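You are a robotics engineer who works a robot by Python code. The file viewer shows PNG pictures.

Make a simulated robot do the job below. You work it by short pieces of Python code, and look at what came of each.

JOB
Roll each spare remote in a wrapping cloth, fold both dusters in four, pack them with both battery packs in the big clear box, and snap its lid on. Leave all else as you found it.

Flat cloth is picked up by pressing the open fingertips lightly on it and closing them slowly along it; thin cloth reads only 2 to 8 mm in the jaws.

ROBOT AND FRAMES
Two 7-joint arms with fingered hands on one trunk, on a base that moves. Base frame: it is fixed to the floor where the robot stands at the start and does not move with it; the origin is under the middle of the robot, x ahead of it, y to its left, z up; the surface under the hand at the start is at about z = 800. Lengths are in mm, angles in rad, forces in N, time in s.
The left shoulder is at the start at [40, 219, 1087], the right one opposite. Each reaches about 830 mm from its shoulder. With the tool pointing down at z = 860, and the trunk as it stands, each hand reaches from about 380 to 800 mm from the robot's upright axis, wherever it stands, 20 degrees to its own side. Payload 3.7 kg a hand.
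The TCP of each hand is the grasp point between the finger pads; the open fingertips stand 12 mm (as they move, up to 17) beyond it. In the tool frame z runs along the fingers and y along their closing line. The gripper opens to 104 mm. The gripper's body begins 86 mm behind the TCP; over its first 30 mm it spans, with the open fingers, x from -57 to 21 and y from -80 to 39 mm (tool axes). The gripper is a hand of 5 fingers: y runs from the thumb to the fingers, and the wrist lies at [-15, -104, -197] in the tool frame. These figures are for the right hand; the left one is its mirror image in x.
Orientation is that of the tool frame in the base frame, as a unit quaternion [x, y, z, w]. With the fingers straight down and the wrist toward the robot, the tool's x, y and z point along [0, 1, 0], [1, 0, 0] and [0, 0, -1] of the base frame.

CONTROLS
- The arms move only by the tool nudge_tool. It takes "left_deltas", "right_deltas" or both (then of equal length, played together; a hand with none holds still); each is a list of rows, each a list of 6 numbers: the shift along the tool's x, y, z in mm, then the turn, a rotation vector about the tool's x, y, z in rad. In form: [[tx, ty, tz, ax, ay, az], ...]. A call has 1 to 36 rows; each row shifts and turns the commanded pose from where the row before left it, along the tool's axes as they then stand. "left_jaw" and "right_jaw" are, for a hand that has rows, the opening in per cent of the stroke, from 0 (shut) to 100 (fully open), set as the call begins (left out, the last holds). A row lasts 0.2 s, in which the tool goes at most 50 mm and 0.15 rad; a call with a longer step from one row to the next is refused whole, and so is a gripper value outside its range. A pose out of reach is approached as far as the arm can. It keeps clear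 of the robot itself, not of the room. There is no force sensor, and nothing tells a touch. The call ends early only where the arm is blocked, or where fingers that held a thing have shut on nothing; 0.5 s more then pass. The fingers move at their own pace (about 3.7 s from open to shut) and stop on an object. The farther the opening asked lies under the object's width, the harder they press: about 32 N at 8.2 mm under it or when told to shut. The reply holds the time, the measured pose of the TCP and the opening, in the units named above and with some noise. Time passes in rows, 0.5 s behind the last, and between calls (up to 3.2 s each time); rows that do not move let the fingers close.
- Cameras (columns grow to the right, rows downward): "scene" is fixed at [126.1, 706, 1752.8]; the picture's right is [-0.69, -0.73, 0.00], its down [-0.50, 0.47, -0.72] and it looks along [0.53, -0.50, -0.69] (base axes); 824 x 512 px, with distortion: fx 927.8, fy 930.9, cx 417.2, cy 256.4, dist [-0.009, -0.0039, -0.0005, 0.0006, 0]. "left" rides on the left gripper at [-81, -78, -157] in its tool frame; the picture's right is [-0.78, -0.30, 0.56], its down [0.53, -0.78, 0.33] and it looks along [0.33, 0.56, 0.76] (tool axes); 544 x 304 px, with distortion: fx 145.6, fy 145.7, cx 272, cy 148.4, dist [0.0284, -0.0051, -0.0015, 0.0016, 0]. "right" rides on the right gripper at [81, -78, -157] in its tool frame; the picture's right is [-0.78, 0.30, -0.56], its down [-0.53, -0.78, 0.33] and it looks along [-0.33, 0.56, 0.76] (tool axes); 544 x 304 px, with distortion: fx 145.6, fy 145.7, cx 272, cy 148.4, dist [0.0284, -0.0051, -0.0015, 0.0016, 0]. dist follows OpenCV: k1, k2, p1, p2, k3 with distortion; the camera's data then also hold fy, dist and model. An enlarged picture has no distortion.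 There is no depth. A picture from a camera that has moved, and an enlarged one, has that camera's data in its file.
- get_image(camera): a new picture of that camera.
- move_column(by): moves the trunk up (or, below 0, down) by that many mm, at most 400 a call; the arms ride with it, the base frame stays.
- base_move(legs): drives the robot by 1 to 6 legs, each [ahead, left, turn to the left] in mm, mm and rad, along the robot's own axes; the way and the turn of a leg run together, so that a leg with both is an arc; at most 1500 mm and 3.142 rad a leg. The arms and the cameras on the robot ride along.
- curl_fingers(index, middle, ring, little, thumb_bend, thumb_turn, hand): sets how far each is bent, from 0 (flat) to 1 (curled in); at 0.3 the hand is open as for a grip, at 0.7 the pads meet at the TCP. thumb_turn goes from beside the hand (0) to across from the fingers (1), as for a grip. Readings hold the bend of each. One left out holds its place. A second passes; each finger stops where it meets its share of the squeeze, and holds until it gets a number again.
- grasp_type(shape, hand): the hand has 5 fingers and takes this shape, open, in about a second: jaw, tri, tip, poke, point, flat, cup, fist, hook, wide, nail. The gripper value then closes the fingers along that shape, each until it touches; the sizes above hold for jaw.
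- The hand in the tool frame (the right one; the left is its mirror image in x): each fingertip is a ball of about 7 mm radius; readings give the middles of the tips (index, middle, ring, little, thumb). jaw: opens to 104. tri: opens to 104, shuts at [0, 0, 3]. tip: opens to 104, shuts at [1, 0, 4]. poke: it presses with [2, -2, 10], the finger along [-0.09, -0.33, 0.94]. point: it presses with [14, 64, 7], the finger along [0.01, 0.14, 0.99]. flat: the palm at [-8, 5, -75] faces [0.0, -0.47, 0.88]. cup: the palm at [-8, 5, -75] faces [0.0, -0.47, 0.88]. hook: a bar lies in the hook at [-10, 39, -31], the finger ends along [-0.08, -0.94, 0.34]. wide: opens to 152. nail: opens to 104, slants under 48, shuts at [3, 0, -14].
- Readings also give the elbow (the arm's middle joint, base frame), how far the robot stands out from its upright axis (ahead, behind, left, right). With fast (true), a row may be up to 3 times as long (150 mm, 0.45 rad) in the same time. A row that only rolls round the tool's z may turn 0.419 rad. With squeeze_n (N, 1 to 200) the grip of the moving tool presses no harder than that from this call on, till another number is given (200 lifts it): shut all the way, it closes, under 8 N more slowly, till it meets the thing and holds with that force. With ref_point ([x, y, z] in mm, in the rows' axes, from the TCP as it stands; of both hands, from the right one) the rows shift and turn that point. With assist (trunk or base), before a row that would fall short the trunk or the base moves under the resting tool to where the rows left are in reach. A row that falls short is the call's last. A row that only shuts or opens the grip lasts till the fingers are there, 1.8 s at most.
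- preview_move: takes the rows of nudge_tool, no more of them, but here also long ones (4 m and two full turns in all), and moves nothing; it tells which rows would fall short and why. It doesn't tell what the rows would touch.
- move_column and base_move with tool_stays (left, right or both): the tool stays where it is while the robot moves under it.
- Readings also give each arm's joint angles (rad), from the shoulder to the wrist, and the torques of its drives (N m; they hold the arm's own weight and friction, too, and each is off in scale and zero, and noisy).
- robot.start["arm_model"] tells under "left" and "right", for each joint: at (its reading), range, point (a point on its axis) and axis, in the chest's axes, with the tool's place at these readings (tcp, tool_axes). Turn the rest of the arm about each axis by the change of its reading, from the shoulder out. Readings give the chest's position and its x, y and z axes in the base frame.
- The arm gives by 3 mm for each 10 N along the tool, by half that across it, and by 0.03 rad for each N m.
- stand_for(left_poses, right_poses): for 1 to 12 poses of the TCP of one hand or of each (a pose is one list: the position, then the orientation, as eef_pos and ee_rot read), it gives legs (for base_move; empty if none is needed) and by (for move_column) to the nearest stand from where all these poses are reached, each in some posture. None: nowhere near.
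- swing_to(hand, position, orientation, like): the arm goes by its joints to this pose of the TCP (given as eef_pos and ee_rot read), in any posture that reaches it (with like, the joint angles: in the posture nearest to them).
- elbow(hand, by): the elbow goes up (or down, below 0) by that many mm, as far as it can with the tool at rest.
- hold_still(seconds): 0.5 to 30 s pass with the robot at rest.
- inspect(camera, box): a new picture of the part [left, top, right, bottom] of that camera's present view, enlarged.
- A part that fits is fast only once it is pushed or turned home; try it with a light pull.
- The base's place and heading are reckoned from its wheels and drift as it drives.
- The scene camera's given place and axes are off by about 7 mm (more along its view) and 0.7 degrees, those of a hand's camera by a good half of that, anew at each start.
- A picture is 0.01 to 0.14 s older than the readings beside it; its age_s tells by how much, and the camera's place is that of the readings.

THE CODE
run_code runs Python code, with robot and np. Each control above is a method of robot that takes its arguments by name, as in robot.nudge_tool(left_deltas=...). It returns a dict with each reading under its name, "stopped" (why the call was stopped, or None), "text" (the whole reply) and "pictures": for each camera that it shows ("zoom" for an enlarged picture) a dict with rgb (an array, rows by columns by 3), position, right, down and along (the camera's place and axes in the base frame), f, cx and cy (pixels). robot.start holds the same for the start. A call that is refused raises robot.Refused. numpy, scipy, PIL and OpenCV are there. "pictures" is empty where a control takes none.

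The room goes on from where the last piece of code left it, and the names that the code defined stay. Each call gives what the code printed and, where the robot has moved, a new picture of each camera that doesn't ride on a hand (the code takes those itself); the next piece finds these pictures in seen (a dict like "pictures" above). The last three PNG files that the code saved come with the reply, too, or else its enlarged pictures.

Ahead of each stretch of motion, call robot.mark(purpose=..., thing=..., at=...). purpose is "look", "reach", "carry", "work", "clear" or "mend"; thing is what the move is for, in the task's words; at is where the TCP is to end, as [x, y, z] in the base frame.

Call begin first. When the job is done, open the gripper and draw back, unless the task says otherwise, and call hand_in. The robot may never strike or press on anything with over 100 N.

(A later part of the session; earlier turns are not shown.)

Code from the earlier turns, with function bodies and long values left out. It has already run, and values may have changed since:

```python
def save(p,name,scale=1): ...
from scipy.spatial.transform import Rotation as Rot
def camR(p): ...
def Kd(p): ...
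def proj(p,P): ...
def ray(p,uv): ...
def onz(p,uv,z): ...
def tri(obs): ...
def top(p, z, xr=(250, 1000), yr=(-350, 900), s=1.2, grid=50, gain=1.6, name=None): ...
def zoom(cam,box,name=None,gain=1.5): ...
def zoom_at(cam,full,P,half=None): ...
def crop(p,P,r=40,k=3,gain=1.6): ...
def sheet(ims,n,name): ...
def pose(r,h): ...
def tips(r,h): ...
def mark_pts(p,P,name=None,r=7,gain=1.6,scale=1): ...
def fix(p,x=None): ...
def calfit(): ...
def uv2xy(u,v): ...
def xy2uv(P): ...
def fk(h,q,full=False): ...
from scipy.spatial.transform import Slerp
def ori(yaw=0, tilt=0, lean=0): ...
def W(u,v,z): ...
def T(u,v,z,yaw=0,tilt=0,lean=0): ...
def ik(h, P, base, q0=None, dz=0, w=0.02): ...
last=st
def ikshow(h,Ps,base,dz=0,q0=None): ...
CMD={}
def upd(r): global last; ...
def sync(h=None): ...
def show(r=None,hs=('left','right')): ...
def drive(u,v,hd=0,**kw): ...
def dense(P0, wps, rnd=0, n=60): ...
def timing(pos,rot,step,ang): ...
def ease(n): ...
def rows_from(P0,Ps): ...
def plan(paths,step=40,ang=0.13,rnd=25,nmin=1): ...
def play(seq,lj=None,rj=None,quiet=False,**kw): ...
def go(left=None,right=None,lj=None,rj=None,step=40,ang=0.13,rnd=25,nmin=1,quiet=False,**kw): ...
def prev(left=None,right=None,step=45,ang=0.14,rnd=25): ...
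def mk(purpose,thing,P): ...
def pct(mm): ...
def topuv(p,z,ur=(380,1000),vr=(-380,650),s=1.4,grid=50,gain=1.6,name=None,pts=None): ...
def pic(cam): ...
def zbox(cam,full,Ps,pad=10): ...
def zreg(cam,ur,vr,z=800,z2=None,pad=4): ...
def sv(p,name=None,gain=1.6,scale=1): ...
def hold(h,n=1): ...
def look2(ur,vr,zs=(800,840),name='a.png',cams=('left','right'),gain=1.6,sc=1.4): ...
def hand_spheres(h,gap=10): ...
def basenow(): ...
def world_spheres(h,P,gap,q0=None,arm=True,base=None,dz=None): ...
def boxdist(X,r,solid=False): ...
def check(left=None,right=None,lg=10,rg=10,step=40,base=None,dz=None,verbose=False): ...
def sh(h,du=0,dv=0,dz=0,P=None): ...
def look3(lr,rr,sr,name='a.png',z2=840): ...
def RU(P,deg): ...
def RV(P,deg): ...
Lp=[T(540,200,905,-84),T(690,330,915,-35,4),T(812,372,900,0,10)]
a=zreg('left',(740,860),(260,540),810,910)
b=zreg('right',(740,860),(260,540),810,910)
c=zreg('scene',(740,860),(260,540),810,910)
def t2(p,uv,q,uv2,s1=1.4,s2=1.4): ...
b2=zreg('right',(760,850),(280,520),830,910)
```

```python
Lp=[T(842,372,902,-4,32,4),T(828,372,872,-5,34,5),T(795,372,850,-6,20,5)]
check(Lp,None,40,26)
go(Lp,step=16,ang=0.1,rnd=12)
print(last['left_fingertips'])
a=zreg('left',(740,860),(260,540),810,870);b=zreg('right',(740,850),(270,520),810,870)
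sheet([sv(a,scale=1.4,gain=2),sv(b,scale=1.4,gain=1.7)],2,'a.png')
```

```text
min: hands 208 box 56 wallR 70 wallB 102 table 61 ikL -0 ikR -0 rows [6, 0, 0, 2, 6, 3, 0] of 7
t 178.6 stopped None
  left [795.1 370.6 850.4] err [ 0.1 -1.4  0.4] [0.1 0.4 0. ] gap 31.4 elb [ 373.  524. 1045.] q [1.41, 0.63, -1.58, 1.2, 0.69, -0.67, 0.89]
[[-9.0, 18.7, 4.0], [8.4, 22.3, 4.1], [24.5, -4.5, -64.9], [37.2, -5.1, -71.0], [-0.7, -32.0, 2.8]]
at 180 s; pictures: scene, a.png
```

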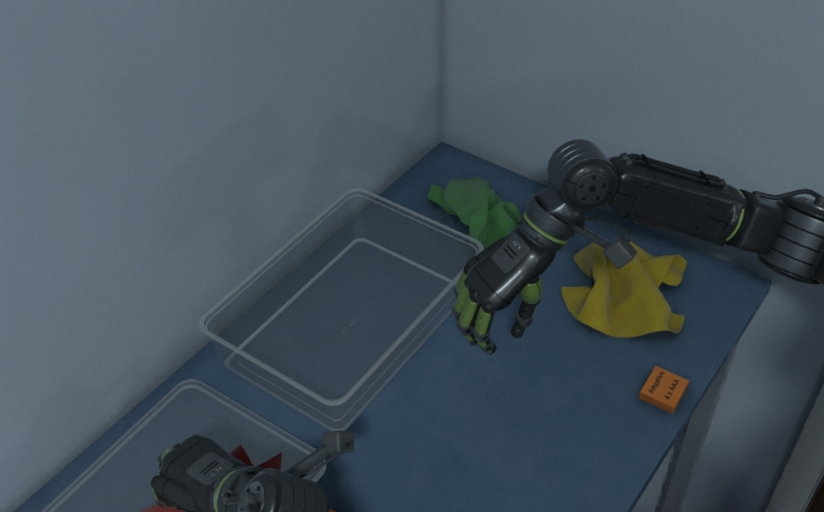

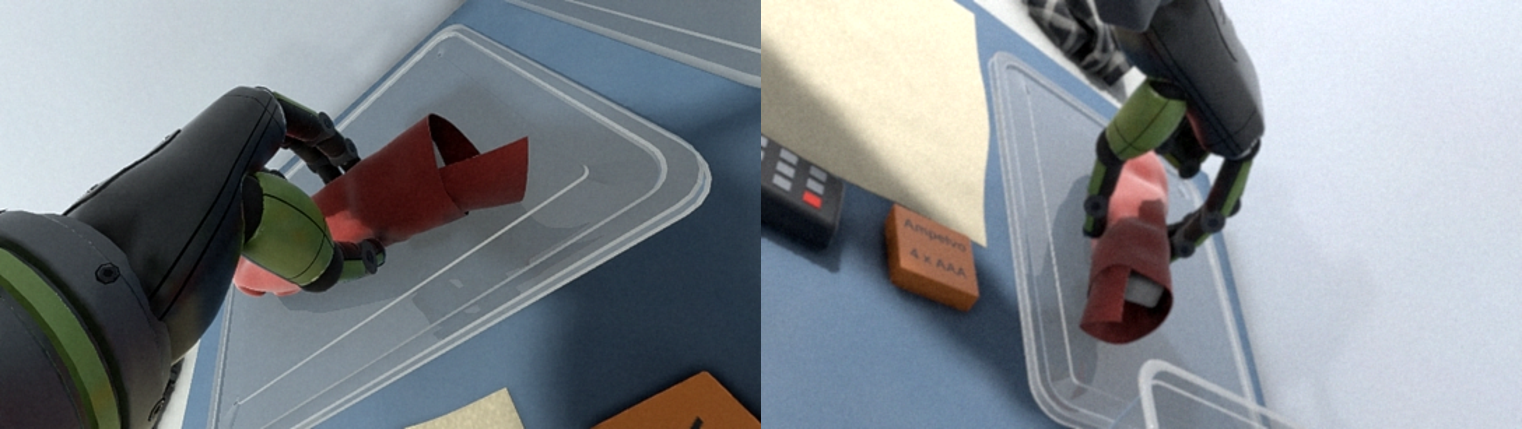

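```python
go([T(782,372,836,-6,8,3),T(774,372,829,-6,1,2)],step=10,ang=0.1,rnd=6)
mk('clear','red roll',T(760,372,900))
r=play({'left':[sh('left',du=-2),sh('left',du=-4),sh('left',du=-5),sh('left',du=-5)]},lj=pct(58),quiet=True)
go([T(768,372,885,-6,3,2),T(700,400,920,-25,5,0)],step=30,rnd=20)
a=zreg('left',(720,850),(260,560),810,840);b=zreg('right',(720,850),(260,540),810,840);c=zreg('scene',(720,850),(260,540),810,840)
sheet([sv(a,scale=1.4,gain=2),sv(b,scale=1.4,gain=1.7),sv(c,scale=.92)],2,'a.png')
```

```text
t 181.0 stopped None
  left [775.1 370.  829.8] err [ 1.1 -2.   0.8] [-0.3  0.1  0.4] gap 31.4 elb [ 392.  495. 1057.] q [1.46, 0.52, -1.57, 0.96, 1.22, -0.86, 0.44]
t 184.7 stopped None
  left [700.3 398.4 921.6] err [ 0.3 -1.6  1.6] [-0.3  0.3  0.1] gap 57.4 elb [ 327.  584. 1085.] q [1.54, 0.87, -1.45, 1.38, 1.48, -0.92, 0.07]
at 185 s; pictures: scene, a.png
```

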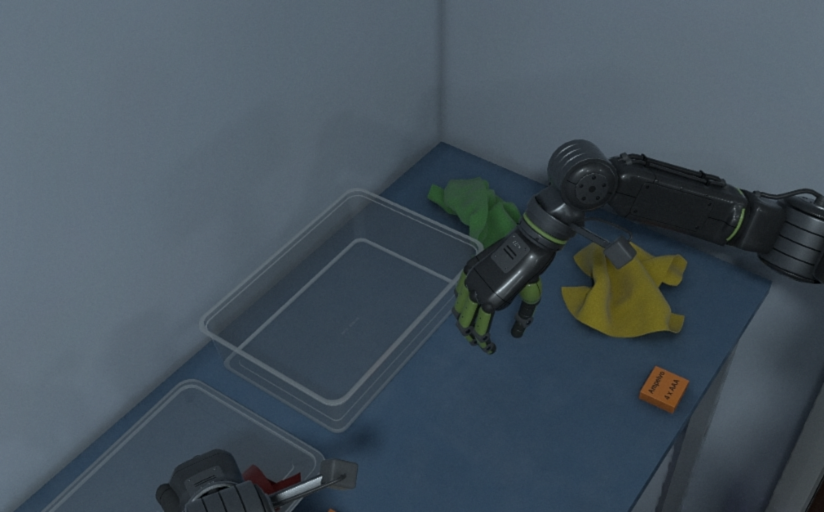

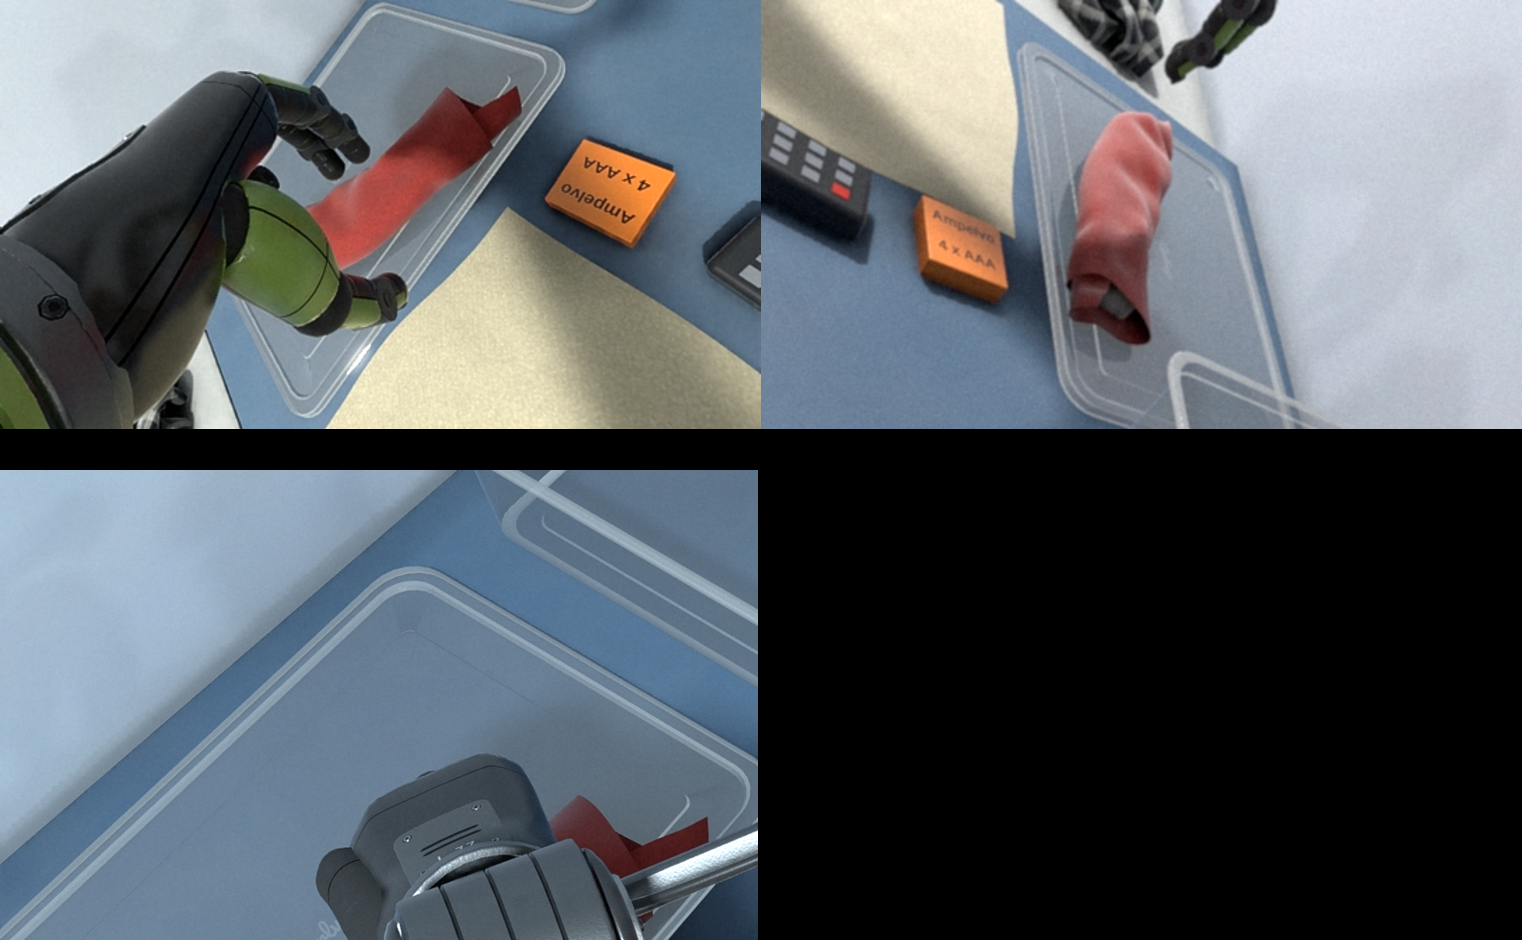

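```python
mk('reach','right corners of the beige wrapping cloth',T(655,365,813))
Lp=[T(665,375,890,-18),T(654,366,852,-14)];Rp=[T(520,180,910,45),T(476,340,880,28),T(474,368,852,26)]
check(Lp+[T(654,366,813,-14)],Rp+[T(474,368,811,26)],46,46,verbose=False)
check([T(654,366,852,-14),T(632,366,813,-14),T(615,355,845,-14),T(589,270,840,-12)],[T(520,180,910,45),T(474,368,852,26),T(496,368,811,26),T(473,355,845,26),T(447,260,840,30)],10,10)
prev(Lp,Rp)
ikshow('right',[T(474,368,811,26),T(447,260,840,30)],basenow())
```

```text
min: hands 21 box 61 wallR 71 wallB 213 table 38 ikL -0 ikR -0 rows [9, 0, 0, 0, 12, 2, 2] of 13
min: hands -6 box 69 wallR 71 wallB 222 table 52 ikL -0 ikR -0 rows [8, 0, 0, 0, 7, 2, 2] of 16
11 rows: every row is in reach
left fingertips at the last pose, as now bent (base frame): [[616.0, 461.0, 848.0], [617.0, 479.0, 849.0], [576.0, 498.0, 908.0], [575.0, 509.0, 915.0], [544.0, 476.0, 849.0]]
right fingertips at the last pose, as now bent (base frame): [[414.0, 461.0, 848.0], [424.0, 448.0, 848.0], [434.0, 435.0, 852.0], [444.0, 424.0, 864.0], [384.0, 432.0, 849.0]]
right [474. 368. 811.] err 0.0 [ 0.99 -0.32 -1.29  1.4   0.36 -1.54  0.99] elb [359.  27. 931.] wr [ 387.  309. 1008.]
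right [447. 260. 840.] err 0.0 [ 0.97  0.   -1.22  1.91  0.46 -1.71  0.96] elb [373. -71. 913.] wr [ 364.  195. 1037.]
at 185 s; pictures: scene
```

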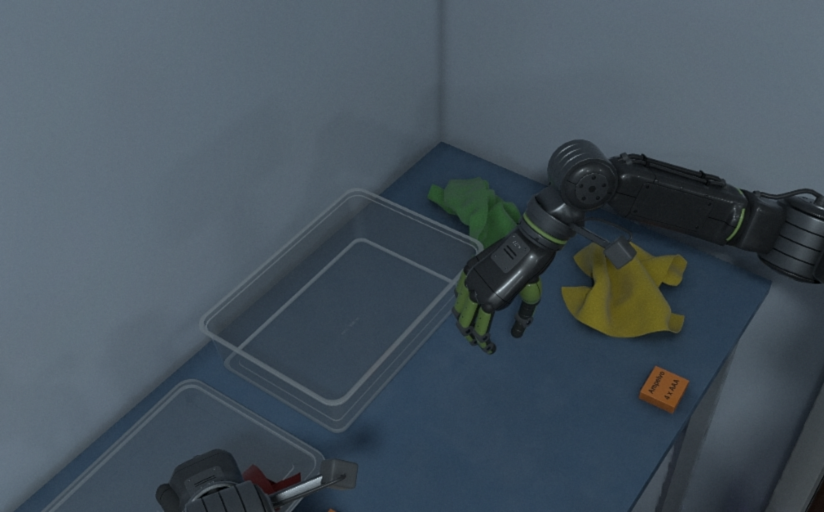

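```python
def hh(PL,PR,lg=10,rg=10):
    A,ra,_,_=world_spheres('left',PL,lg,arm=False);B,rb,_,_=world_spheres('right',PR,rg,arm=False)
    return (np.linalg.norm(A[:,None]-B[None],axis=2)-ra[:,None]-rb[None]).min()
for sep in (140,155):
  print(sep)
  for yl in (20,10,0,-14,-30,-45,-60):
    print(yl,[round(hh(T(496+sep,366,813,yl),T(496,368,811,yr))) for yr in (-10,0,15,26,40,55)])
```

```text
140
20 [31, 31, 25, 21, 14, 6]
10 [30, 29, 26, 24, 18, 12]
0 [32, 33, 33, 31, 24, 17]
-14 [40, 37, 33, 30, 22, 12]
-30 [28, 26, 22, 18, 12, 5]
-45 [24, 24, 24, 24, 21, 16]
-60 [29, 29, 29, 29, 29, 29]
155
20 [44, 44, 38, 33, 26, 17]
10 [43, 42, 39, 36, 30, 23]
0 [45, 45, 45, 42, 35, 28]
-14 [50, 46, 41, 38, 33, 25]
-30 [37, 33, 29, 26, 22, 14]
-45 [31, 31, 31, 29, 25, 21]
-60 [37, 37, 37, 37, 37, 34]
at 185 s; pictures: none, as the robot has not moved
```

```python
_plan0=plan
def plan(paths,step=40,ang=0.13,rnd=25,nmin=1):
    paths={h:w for h,w in paths.items() if w}
    if len(paths)<2 or len(paths['left'])!=len(paths['right']): return _plan0(paths,step,ang,rnd,nmin)
    Ps={h:[CMD[h]]+list(w) for h,w in paths.items()}; K=len(paths['left'])
    pos={h:[Ps[h][0][0][None]] for h in Ps}; q={h:[Ps[h][0][1].as_quat()[None]] for h in Ps}
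    for k in range(K):
        m=int(max(1,np.ceil(max(max(np.linalg.norm(Ps[h][k+1][0]-Ps[h][k][0]),(Ps[h][k][1].inv()*Ps[h][k+1][1]).magnitude()*250) for h in Ps)))); t=np.arange(1,m+1)/m
        for h in Ps:
            A,B=Ps[h][k],Ps[h][k+1]; pos[h].append(A[0]+np.outer(t,B[0]-A[0])); q[h].append(Slerp([0,1],Rot.concatenate([A[1],B[1]]))(t).as_quat())
    D={};c=0
    for h in Ps:
        p_=np.vstack(pos[h]);q_=np.vstack(q[h])
        for i in range(1,len(q_)):
            if q_[i]@q_[i-1]<0: q_[i]*=-1
        X=np.c_[p_,q_];Y=X.copy();N=len(X)
        for i in range(N):
            k=int(min(rnd,i,N-1-i)); Y[i]=X[i-k:i+k+1].mean(0)
        D[h]=(Y[:,:3],Rot.from_quat(Y[:,3:])); c=np.maximum(c,np.diff(timing(*D[h],step,ang)))
    C=np.r_[0,np.cumsum(c)]; n=nmin
    while ease(n)[1]<C[-1]-1e-6: n+=1
    t=np.clip(ease(n)[0]*C[-1],0,C[-1]); out={}
    for h,(p_,r_) in D.items():
        P=np.stack([np.interp(t,C,p_[:,k]) for k in range(3)],1); Rr=Slerp(C,r_)(t); out[h]=[(P[i],Rr[i]) for i in range(n)]
    return out
Lp=[T(685,390,905,-20),T(662,372,880,-15),T(654,366,850,-14)];Rp=[T(520,180,910,45),T(478,335,880,28),T(474,368,850,26)]
check(Lp,Rp,46,46)
go(Lp,Rp,lj=pct(46),rj=pct(44),rnd=30)
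a=zreg('left',(600,710),(250,420),800,810);b=zreg('right',(420,540),(250,420),800,810)
pp=np.vstack([xy2uv(tips(last,h)) for h in ('left','right')])
sheet([topuv(p,802,(410,720),(240,430),s=2.8,grid=20,gain=1.4,pts=pp) for p in (a,b,pic('left'))],3,'b.png')
```

```text
min: hands 48 box 61 wallR 71 wallB 211 table 77 ikL -0 ikR -0 rows [9, 0, 0, 0, 11, 9, 2] of 12
t 187.5 stopped None
  left [653.5 365.9 851. ] err [-0.5 -0.1  1. ] [-0.2  0.3  0.1] gap 45.9 elb [ 325.  585. 1071.] q [1.5, 0.88, -1.59, 1.63, 1.15, -0.95, 0.63]
  right [471.8 367.7 850.4] err [-2.2 -0.3  0.4] [ 0.4  0.  -0.4] gap 41.8 elb [ 407.   14. 1032.] q [1.38, -0.25, -1.52, 1.47, 0.77, -1.44, 1.27]
at 187 s; pictures: scene, b.png
```

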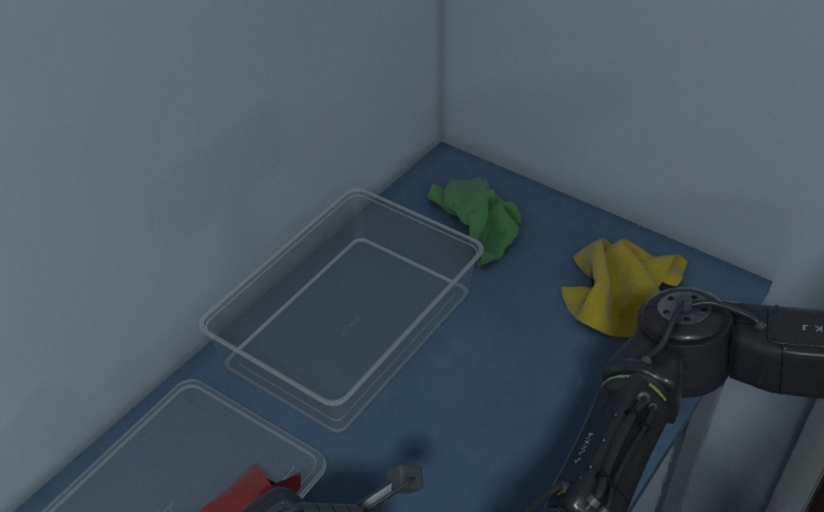

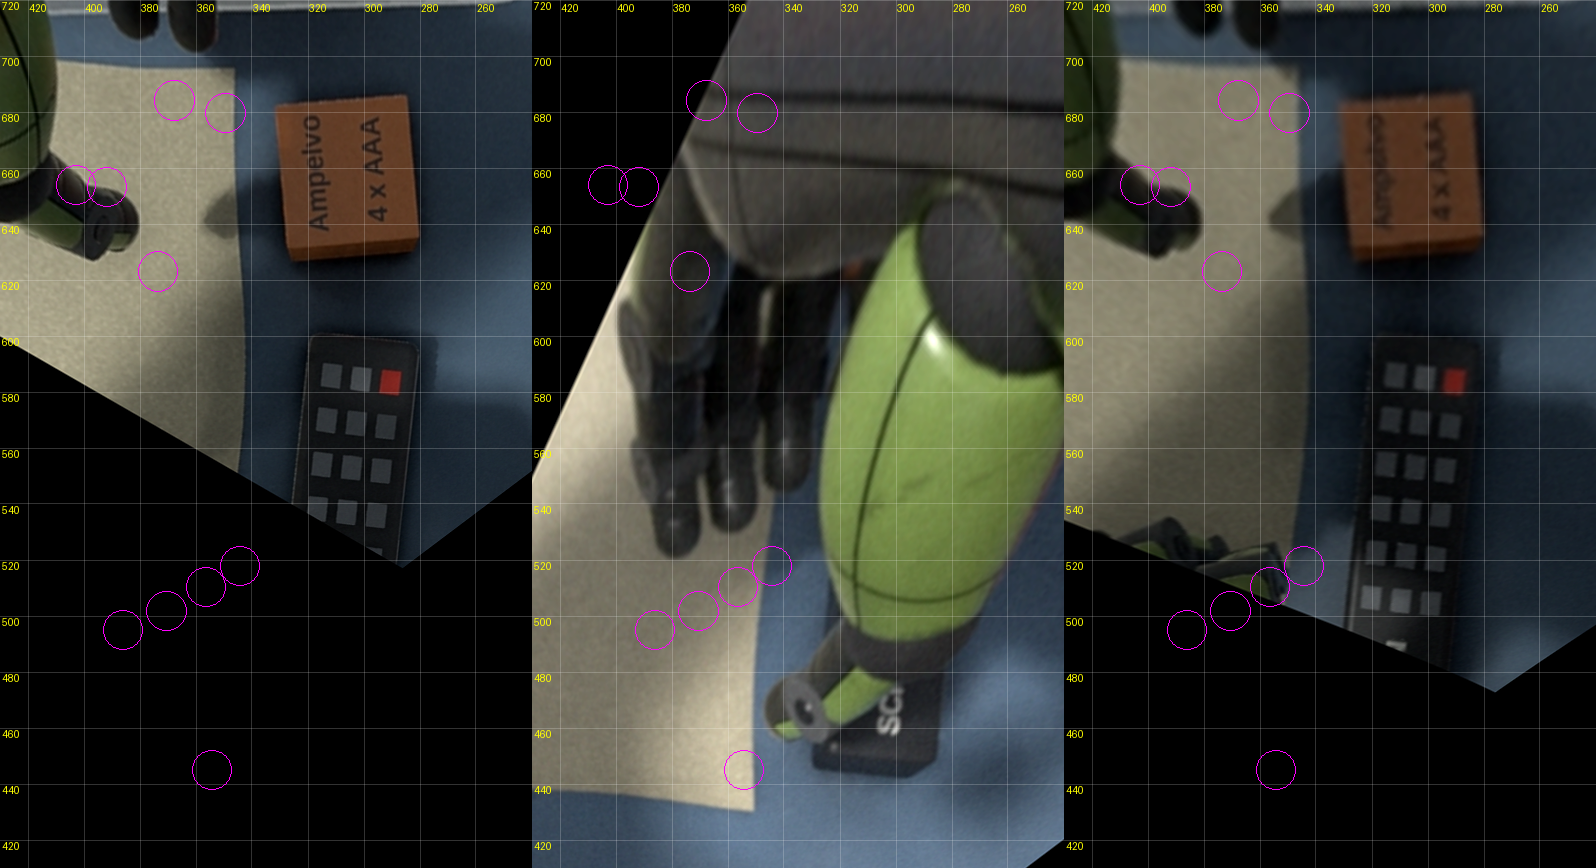

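```python
sheet([topuv(p,816,(430,620),(260,360),s=4,grid=20,gain=2.2) for p in (a,b,pic('left'))],3,'b.png')
go([T(655,369,822,-14),T(655,369,812.3,-14)],[T(475,372,822,26),T(475,372,811.5,26)],step=14,rnd=4)
```

```text
t 188.8 stopped None
  left [655.8 369.3 814.1] err [0.8 0.3 1.8] [-0.3  0.3  0.2] gap 45.9 elb [ 325.  583. 1060.] q [1.46, 0.87, -1.64, 1.59, 1.11, -0.86, 0.65]
  right [472.7 372.3 812.1] err [-2.3  0.3  0.6] [ 0.3  0.1 -0.4] gap 42.2 elb [ 401.   18. 1010.] q [1.32, -0.26, -1.58, 1.43, 0.71, -1.38, 1.28]
at 189 s; pictures: scene, b.png
```

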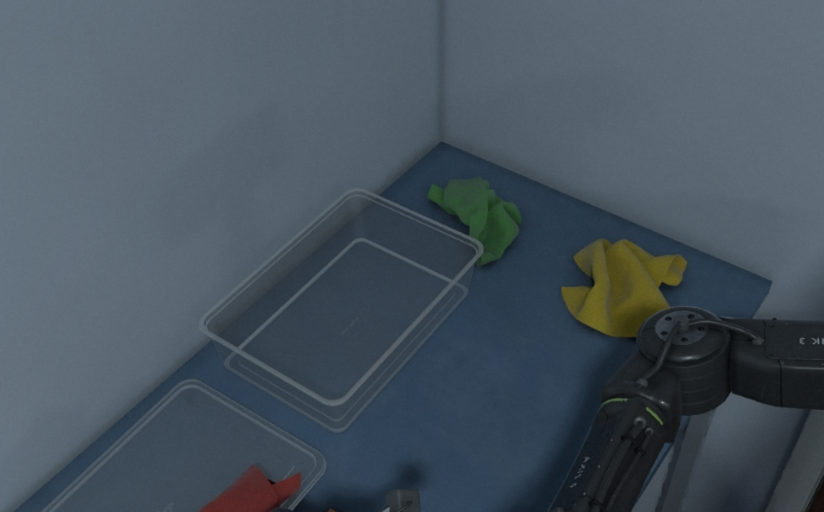

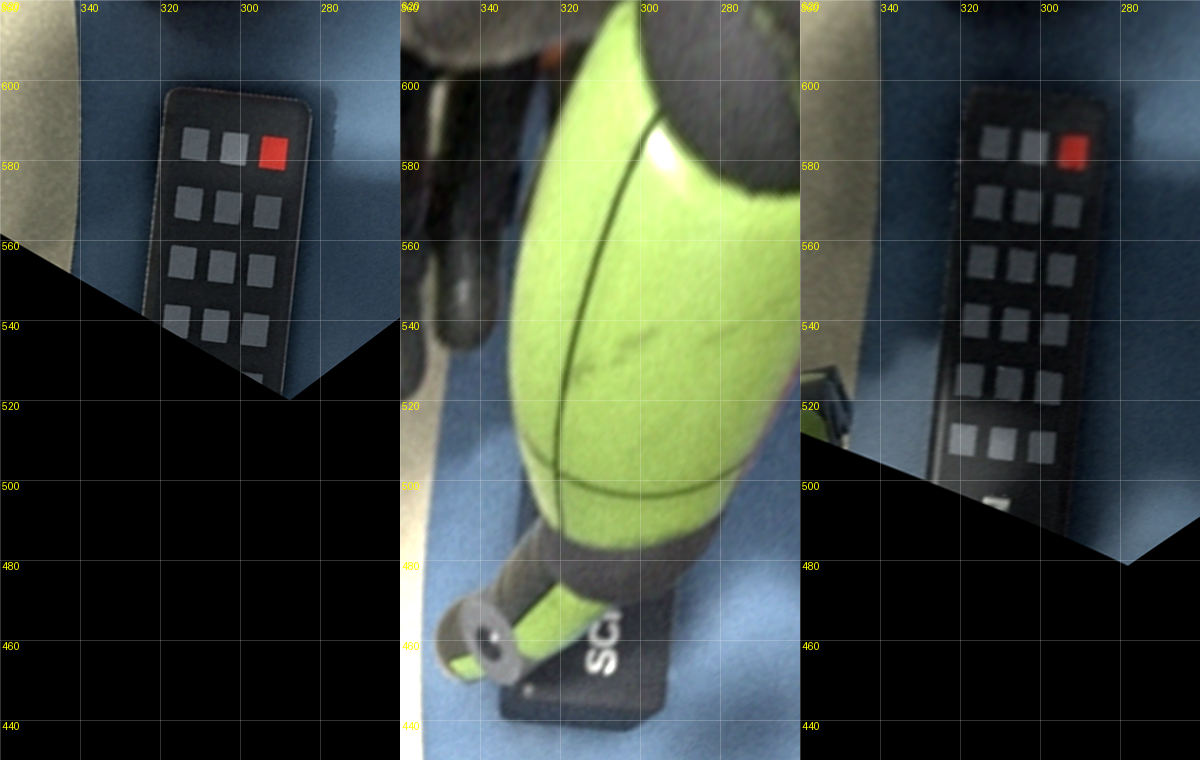

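```python
play({'left':[sh('left',dz=-1.1)],'right':[sh('right',dz=-1.8)]})
n=8
Ls=[sh('left',du=-17*k/n,dv=4*k/n) for k in range(1,n+1)];Rs=[sh('right',du=16*k/n,dv=7*k/n) for k in range(1,n+1)]
r=play({'left':Ls+[Ls[-1]],'right':Rs+[Rs[-1]]},lj=0,rj=0,squeeze_n=7)
for h in ('left','right'): print(last[h+'_fingertips'])
a=zreg('left',(590,700),(330,420),800,830);b=zreg('right',(430,540),(330,420),800,830)
sheet([sv(a,scale=1.4,gain=1.5),sv(b,scale=1.4,gain=1.5)],2,'a.png')
```

```text
t 189.4 stopped None
  left [655.  368.7 813.9] err [-0.  -0.3  2.7] [-0.3  0.2  0.2] gap 46.6 elb [ 325.  583. 1060.] q [1.46, 0.87, -1.64, 1.6, 1.11, -0.86, 0.65]
  right [473.  372.1 811.6] err [-2.   0.1  1.9] [ 0.2  0.2 -0.4] gap 43.7 elb [ 401.   18. 1009.] q [1.31, -0.26, -1.58, 1.43, 0.7, -1.38, 1.28]
t 191.7 stopped None
  left [638.7 371.8 815. ] err [ 0.7 -1.2  3.8] [-0.2  0.1  0.1] gap 0.0 elb [ 315.  593. 1060.] q [1.45, 0.92, -1.64, 1.67, 1.08, -0.87, 0.68]
  right [489.6 379.5 812.8] err [-1.4  0.5  3.1] [ 0.1  0.1 -0.4] gap 0.0 elb [ 399.   24. 1011.] q [1.32, -0.28, -1.57, 1.34, 0.72, -1.34, 1.23]
[[-9.1, 4.1, 3.7], [8.9, 4.5, 4.5], [25.2, -6.2, -54.8], [36.2, -8.3, -62.2], [0.5, -10.8, 4.3]]
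[[6.3, 7.0, 5.5], [-10.7, 4.8, 4.7], [-27.0, -0.2, -0.2], [-43.2, 2.3, -12.5], [-1.0, -9.1, 3.8]]
at 192 s; pictures: scene, a.png
```

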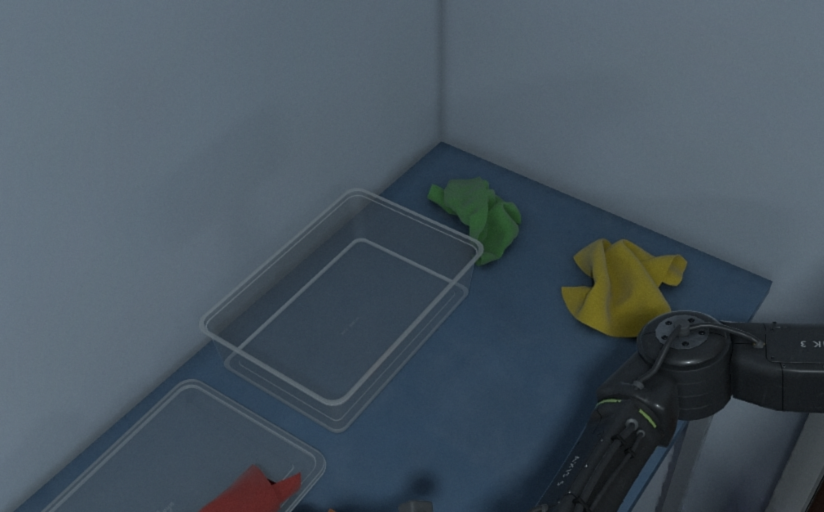

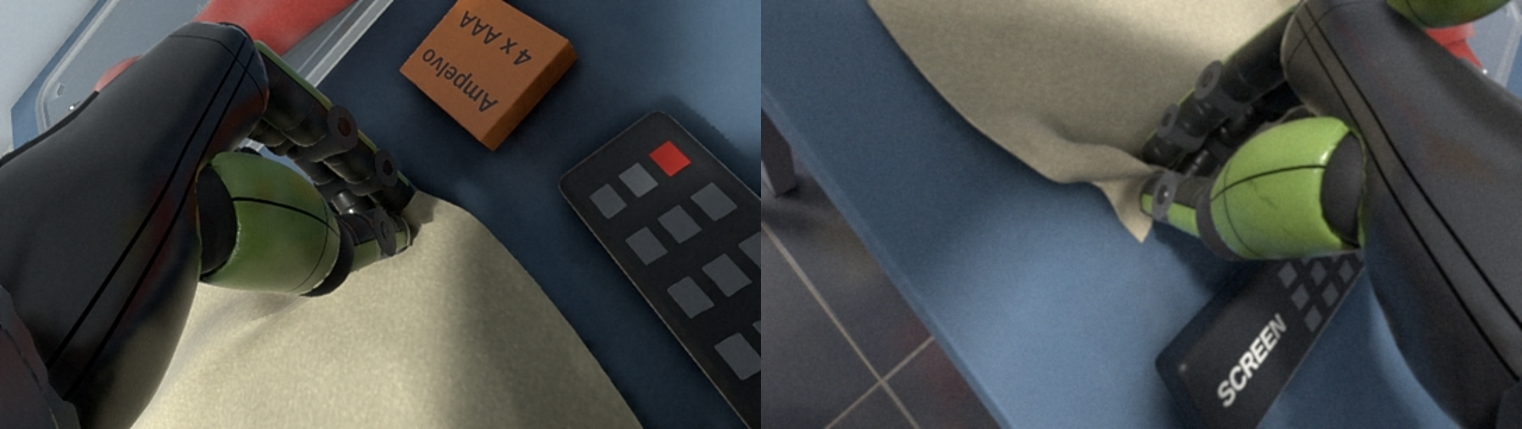

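```python
mk('work','beige wrapping cloth: draw its edge over the black remote',T(597,290,838))
Lp=[T(628,368,842,-14),T(600,335,852,-16),T(597,290,840,-18)];Rp=[T(480,378,840,26),T(452,350,850,24),T(449,308,838,22)]
check(Lp,Rp)
go(Lp,Rp,step=18,rnd=15)
for h in ('left','right'): print(last[h+'_fingertips'])
a=zreg('left',(480,700),(250,450),800,830);b=zreg('right',(410,600),(250,450),800,830)
sheet([sv(a,scale=1.4,gain=1.5),sv(b,scale=1.4,gain=1.5),sv(pic('left'),scale=1.4),sv(pic('right'),scale=1.4)],2,'a.png')
pp=np.vstack([xy2uv(tips(last,h)) for h in ('left','right')])
sheet([topuv(p,824,(400,720),(230,450),s=2.6,grid=20,gain=1.4,pts=pp) for p in (a,b)],2,'b.png')
```

```text
min: hands 37 box 101 wallR 282 wallB 287 table 51 ikL -0 ikR -0 rows [0, 4, 4, 0, 0, 2, 2] of 5
t 194.6 stopped None
  left [596.7 289.9 840.7] err [-0.3 -0.1  0.7] [0.1 0.2 0.1] gap 0.0 elb [ 335.  575. 1065.] q [1.47, 0.83, -1.6, 1.87, 0.99, -1.04, 0.87]
  right [447.6 307.5 837.9] err [-1.4 -0.5 -0.1] [ 0.5 -0.  -0.4] gap 0.0 elb [ 416.  -34. 1019.] q [1.35, -0.1, -1.55, 1.75, 0.73, -1.56, 1.43]
[[-9.0, 0.6, 4.0], [8.9, 2.3, 5.0], [24.7, -3.8, -65.3], [37.3, -5.2, -69.9], [-0.1, -8.6, 4.1]]
[[6.3, 7.0, 5.5], [-11.4, 6.4, 4.5], [-26.9, 0.0, 0.1], [-43.2, 2.3, -12.5], [-1.8, -7.8, 4.5]]
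at 195 s; pictures: scene, a.png, b.png
```

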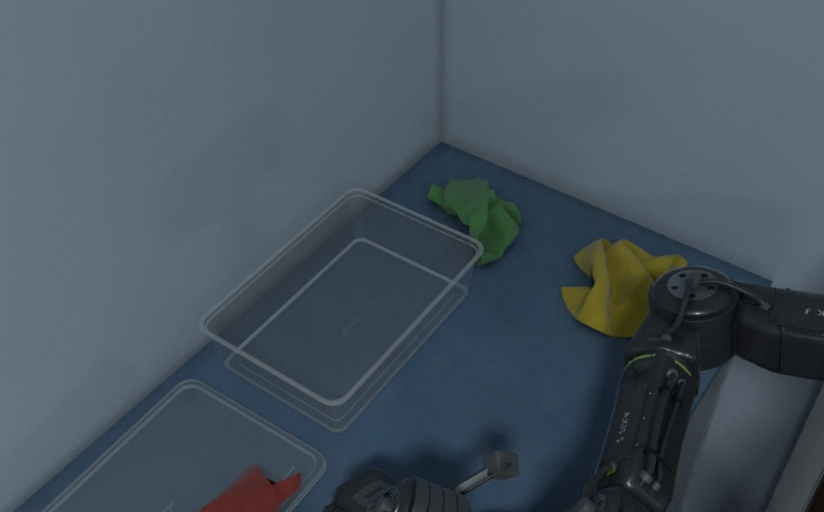

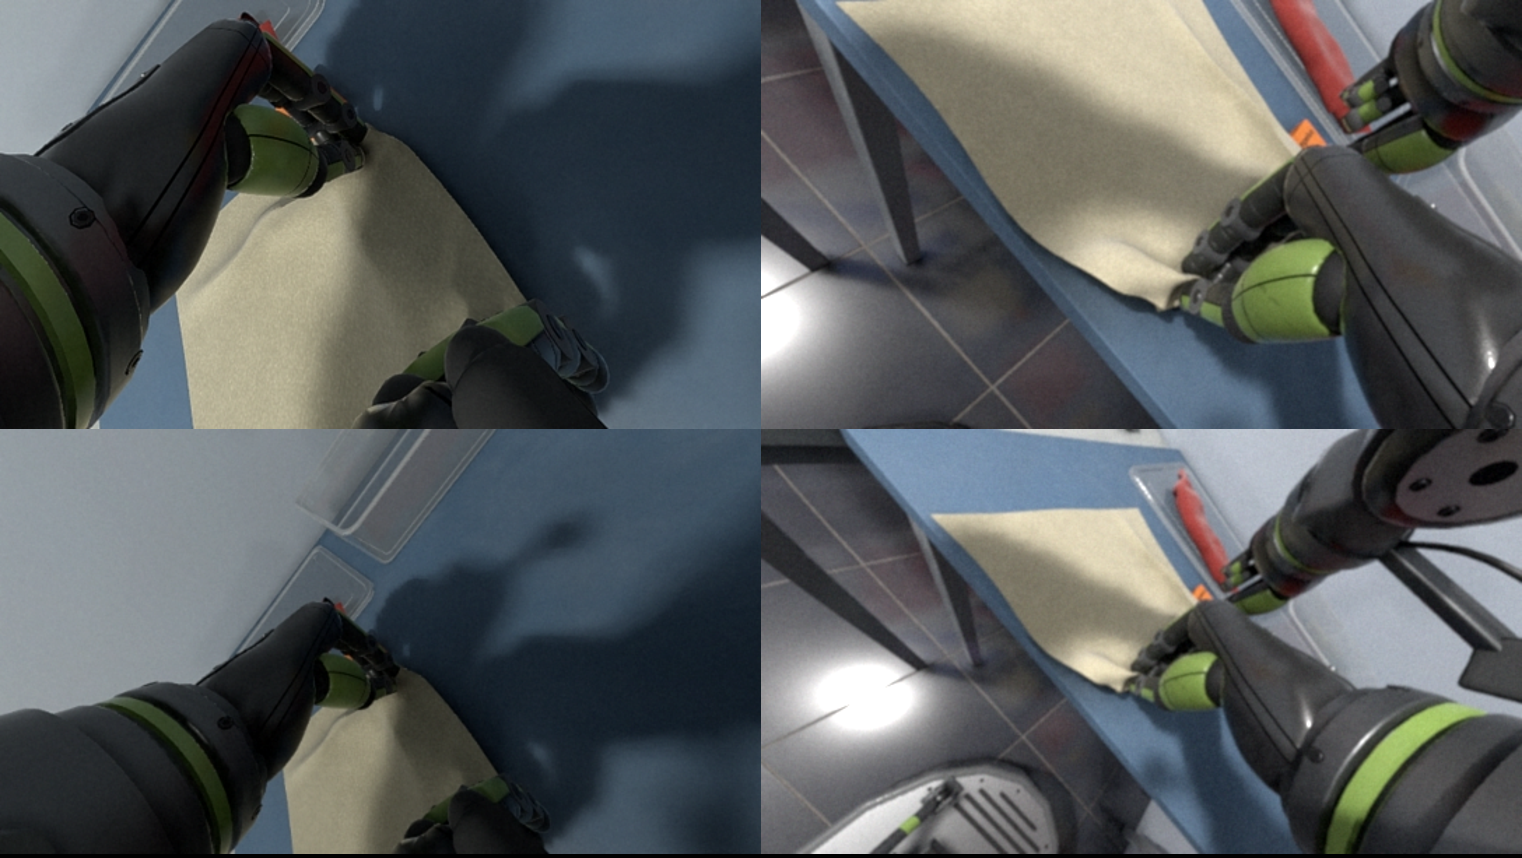

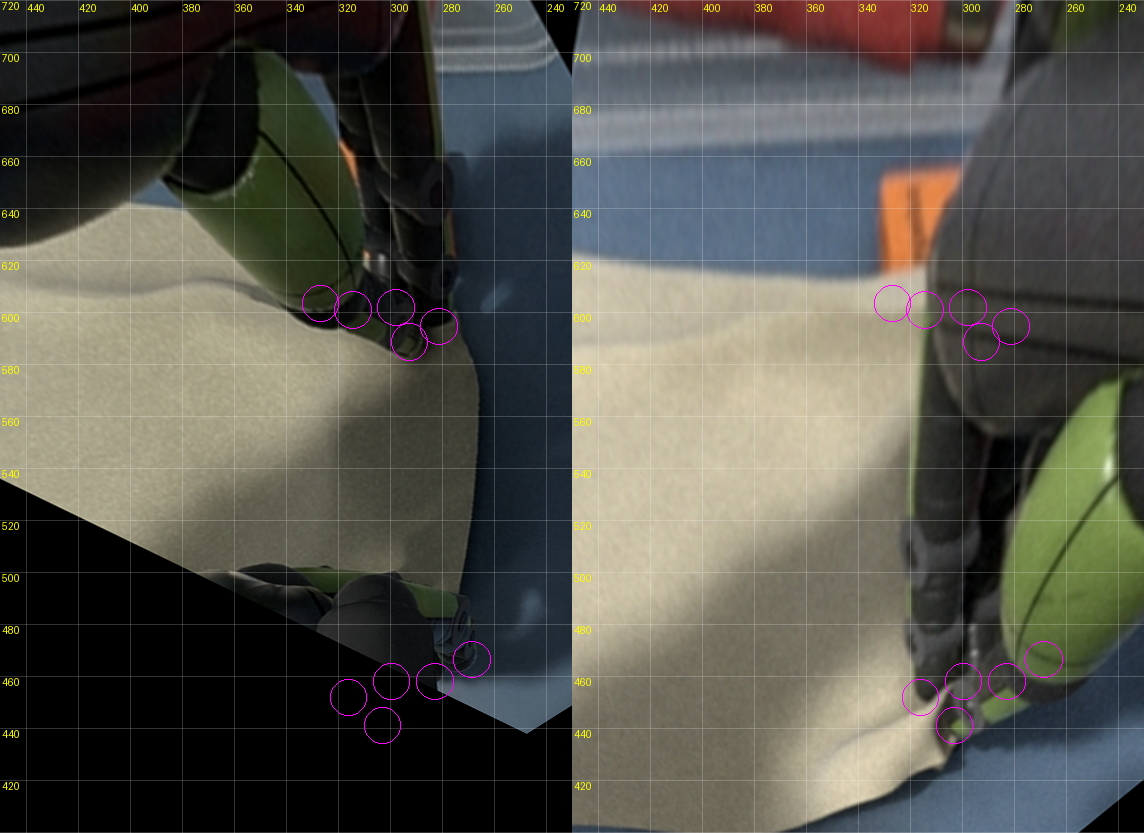

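```python
mk('clear','beige wrapping cloth',T(605,290,880))
go([T(607,288,840,-18)],[T(440,305,838,22)],lj=pct(30),rj=pct(30),nmin=5,quiet=True)
mk('reach','black remote under the beige cloth',T(523,310,817))
Lp=[T(608,290,880,-20),T(585,310,890,-55),T(523,311,860,-96.3)];Rp=[T(442,295,880,24),T(520,120,905,42),T(610,-20,890,60)]
check(Lp,Rp,56,40)
go(Lp,Rp,lj=pct(56),rj=pct(44),rnd=25)
a=zreg('left',(400,660),(250,420),800,830);b=zreg('right',(400,680),(250,420),800,830)
sheet([sv(a,scale=1.4,gain=1.3),sv(b,scale=1.4,gain=1.3)],2,'a.png')
pp=xy2uv(tips(last,'left'))
sheet([topuv(p,818,(390,700),(230,450),s=2.6,grid=20,gain=1.2,pts=pp) for p in (a,b)],2,'b.png')
```

```text
min: hands 22 box 60 wallR 18 wallB 294 table 84 ikL -0 ikR -0 rows [2, 12, 12, 12, 0, 4, 10] of 13
t 200.1 stopped None
  left [523.2 310.5 860.2] err [ 0.2 -0.5  0.2] [0.1 0.2 0. ] gap 55.1 elb [ 315.  592. 1056.] q [1.4, 0.91, -1.43, 1.66, 2.01, -1.23, -1.05]
  right [610.2 -19.5 889.2] err [ 0.2  0.5 -0.8] [ 0.2  0.4 -0.1] gap 41.4 elb [ 342. -299. 1048.] q [1.38, 0.8, -1.28, 1.57, 1.64, -1.11, -0.34]
at 200 s; pictures: scene, a.png, b.png
```

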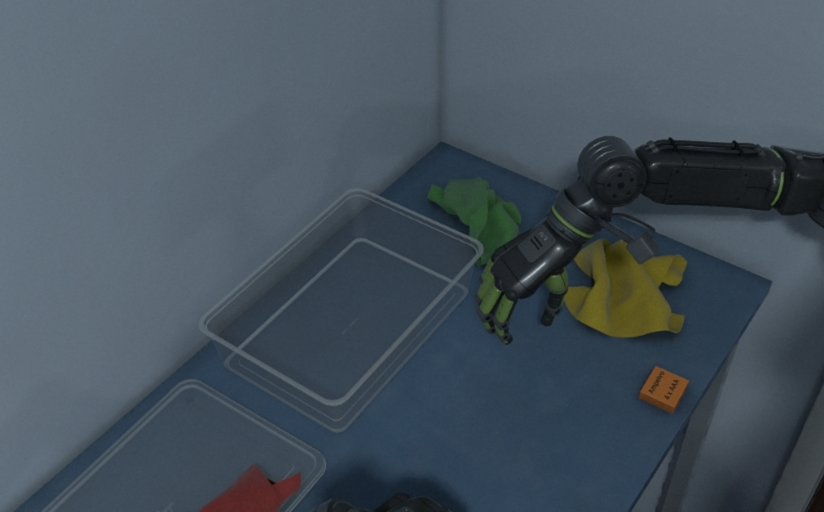

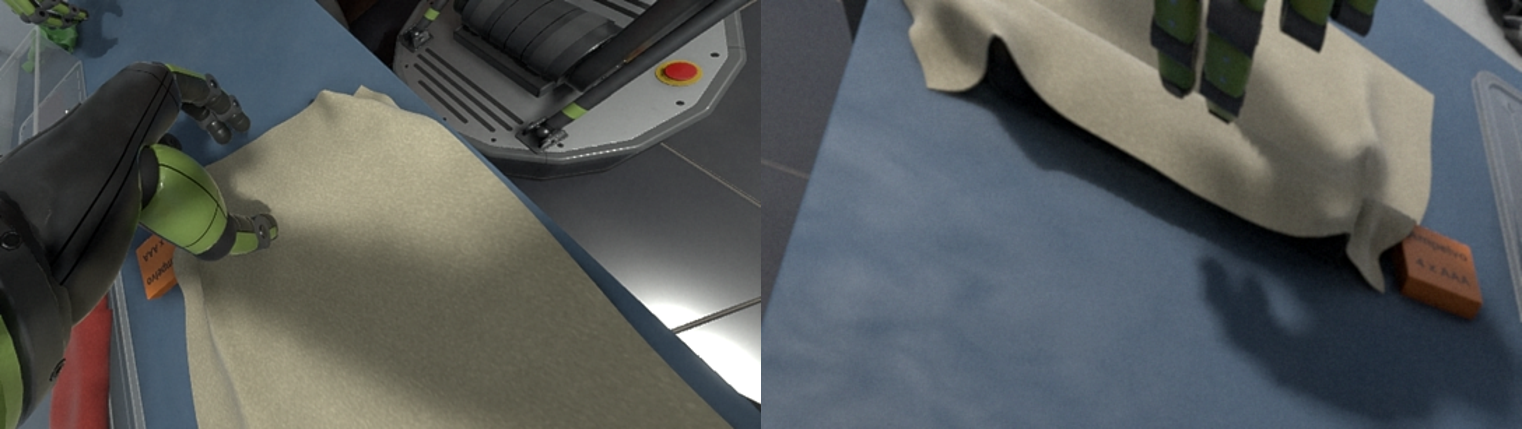

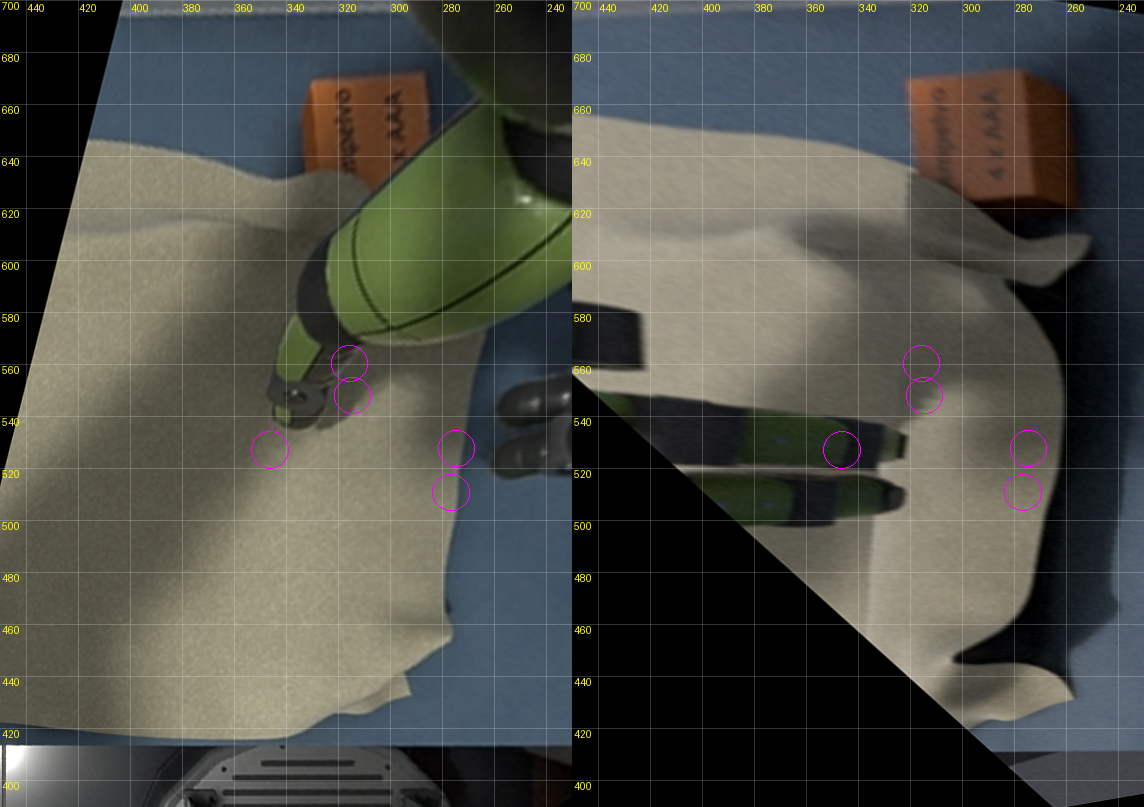

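```python
r=upd(robot.elbow(hand='right',by=-110)); show(r,['right'])
go(left=[T(523,312,840,-96.3),T(523,312,817,-96.3)],step=16,rnd=8)
r=play({'left':[sh('left',dv=-2),sh('left',dv=-4),sh('left',dv=-4)]},lj=0,squeeze_n=13)
print(last['left_fingertips'])
a=zreg('left',(400,660),(250,420),800,830);b=zreg('right',(400,680),(250,420),800,830)
sheet([sv(a,scale=1.4,gain=1.3),sv(b,scale=1.4,gain=1.3)],2,'a.png')
```

```text
t 201.5 stopped None
  right [610.1 -18.2 889.7] err [ 0.1  1.8 -0.3] [-0.   0.5 -0.1] gap 41.4 elb [ 346. -242.  944.] q [0.96, 0.55, -0.57, 1.57, 1.24, -1.54, -0.4]
t 202.8 stopped None
  left [523.  312.  816.5] err [ 0.   0.  -0.5] [0.1 0.2 0.1] gap 55.1 elb [ 313.  590. 1037.] q [1.32, 0.9, -1.44, 1.63, 1.97, -1.17, -1.1]
t 203.8 stopped None
  left [523.6 307.2 817. ] err [ 0.6 -0.8  0. ] [0.1 0.3 0.1] gap 33.3 elb [ 316.  589. 1040.] q [1.34, 0.9, -1.47, 1.63, 1.98, -1.15, -1.1]
[[-8.5, 24.1, 4.1], [8.6, 24.1, 3.6], [24.4, -6.8, -55.3], [36.5, -9.3, -62.5], [-0.2, -28.6, 3.5]]
at 204 s; pictures: scene, a.png
```

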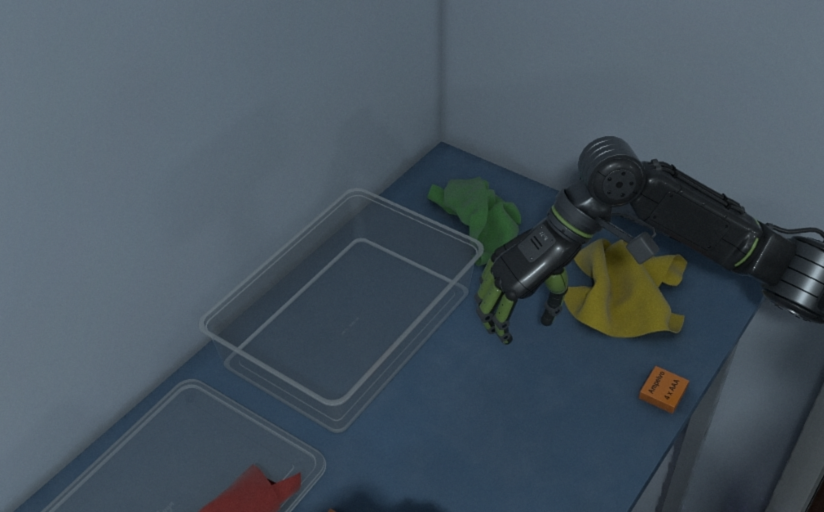

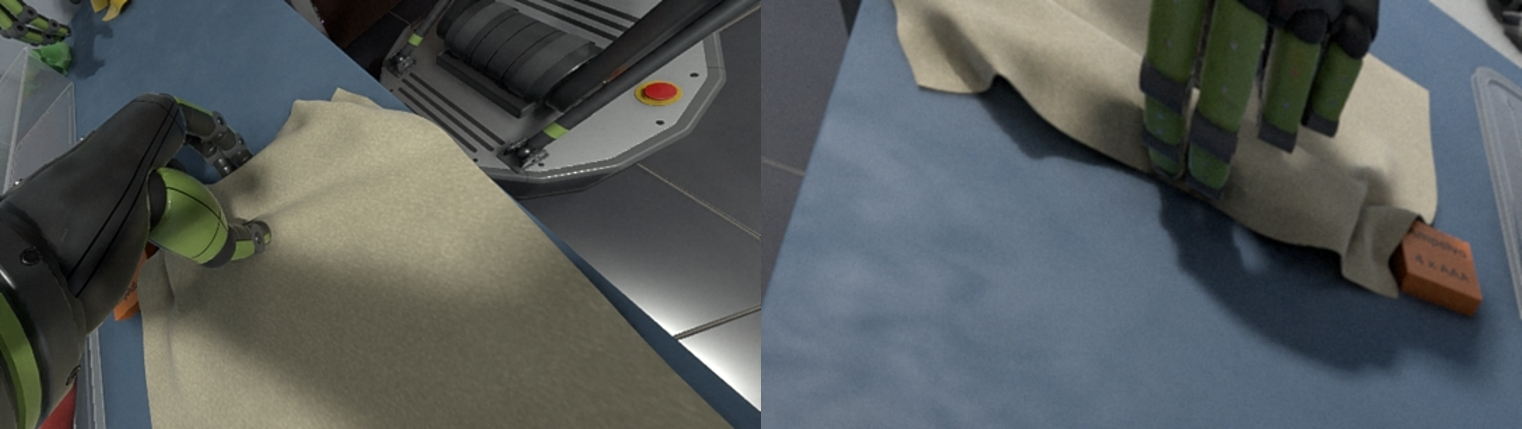

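```python
mk('work','black remote in the beige cloth: wind the tail under it',T(565,195,821))
Lp=[T(523,295,900,-95,-8),T(530,200,1005,-92,-16),T(565,10,1012,-90,-14)]
Rp=[T(615,-50,890,58),T(622,-90,890,55),T(625,-108,890,52)]
check(Lp,Rp,40,44)
go(Lp,Rp,step=34,rnd=40)
print(last['left_fingertips'])
fl=pic('left');fr=pic('right');zs_=zreg('scene',(420,700),(-30,150),800,1020)
sheet([sv(fl,scale=1.4,gain=1.4),sv(fr,scale=1.4,gain=1.4),sv(zs_,scale=.92)],2,'a.png')
```

```text
min: hands 57 box 47 wallR 36 wallB 277 table 65 ikL -0 ikR -0 rows [11, 11, 11, 11, 0, 10, 2] of 12
t 207.8 stopped None
  left [ 564.2    8.7 1010.6] err [-0.8 -1.3 -1.4] [ 0.3  0.4 -0. ] gap 27.4 elb [ 411.  299. 1168.] q [1.83, -0.11, -1.48, 0.9, 1.93, -1.43, -0.53]
  right [ 625.5 -107.9  890.3] err [0.5 0.1 0.3] [ 0.2  0.3 -0.5] gap 41.4 elb [ 326. -278.  953.] q [0.94, 0.68, -0.49, 1.49, 1.27, -1.53, -0.46]
[[-8.4, 13.0, 5.0], [8.8, 11.3, 4.6], [25.4, -3.7, -65.5], [37.0, -6.0, -69.9], [0.0, -39.0, 2.9]]
at 211 s; pictures: scene, a.png
```

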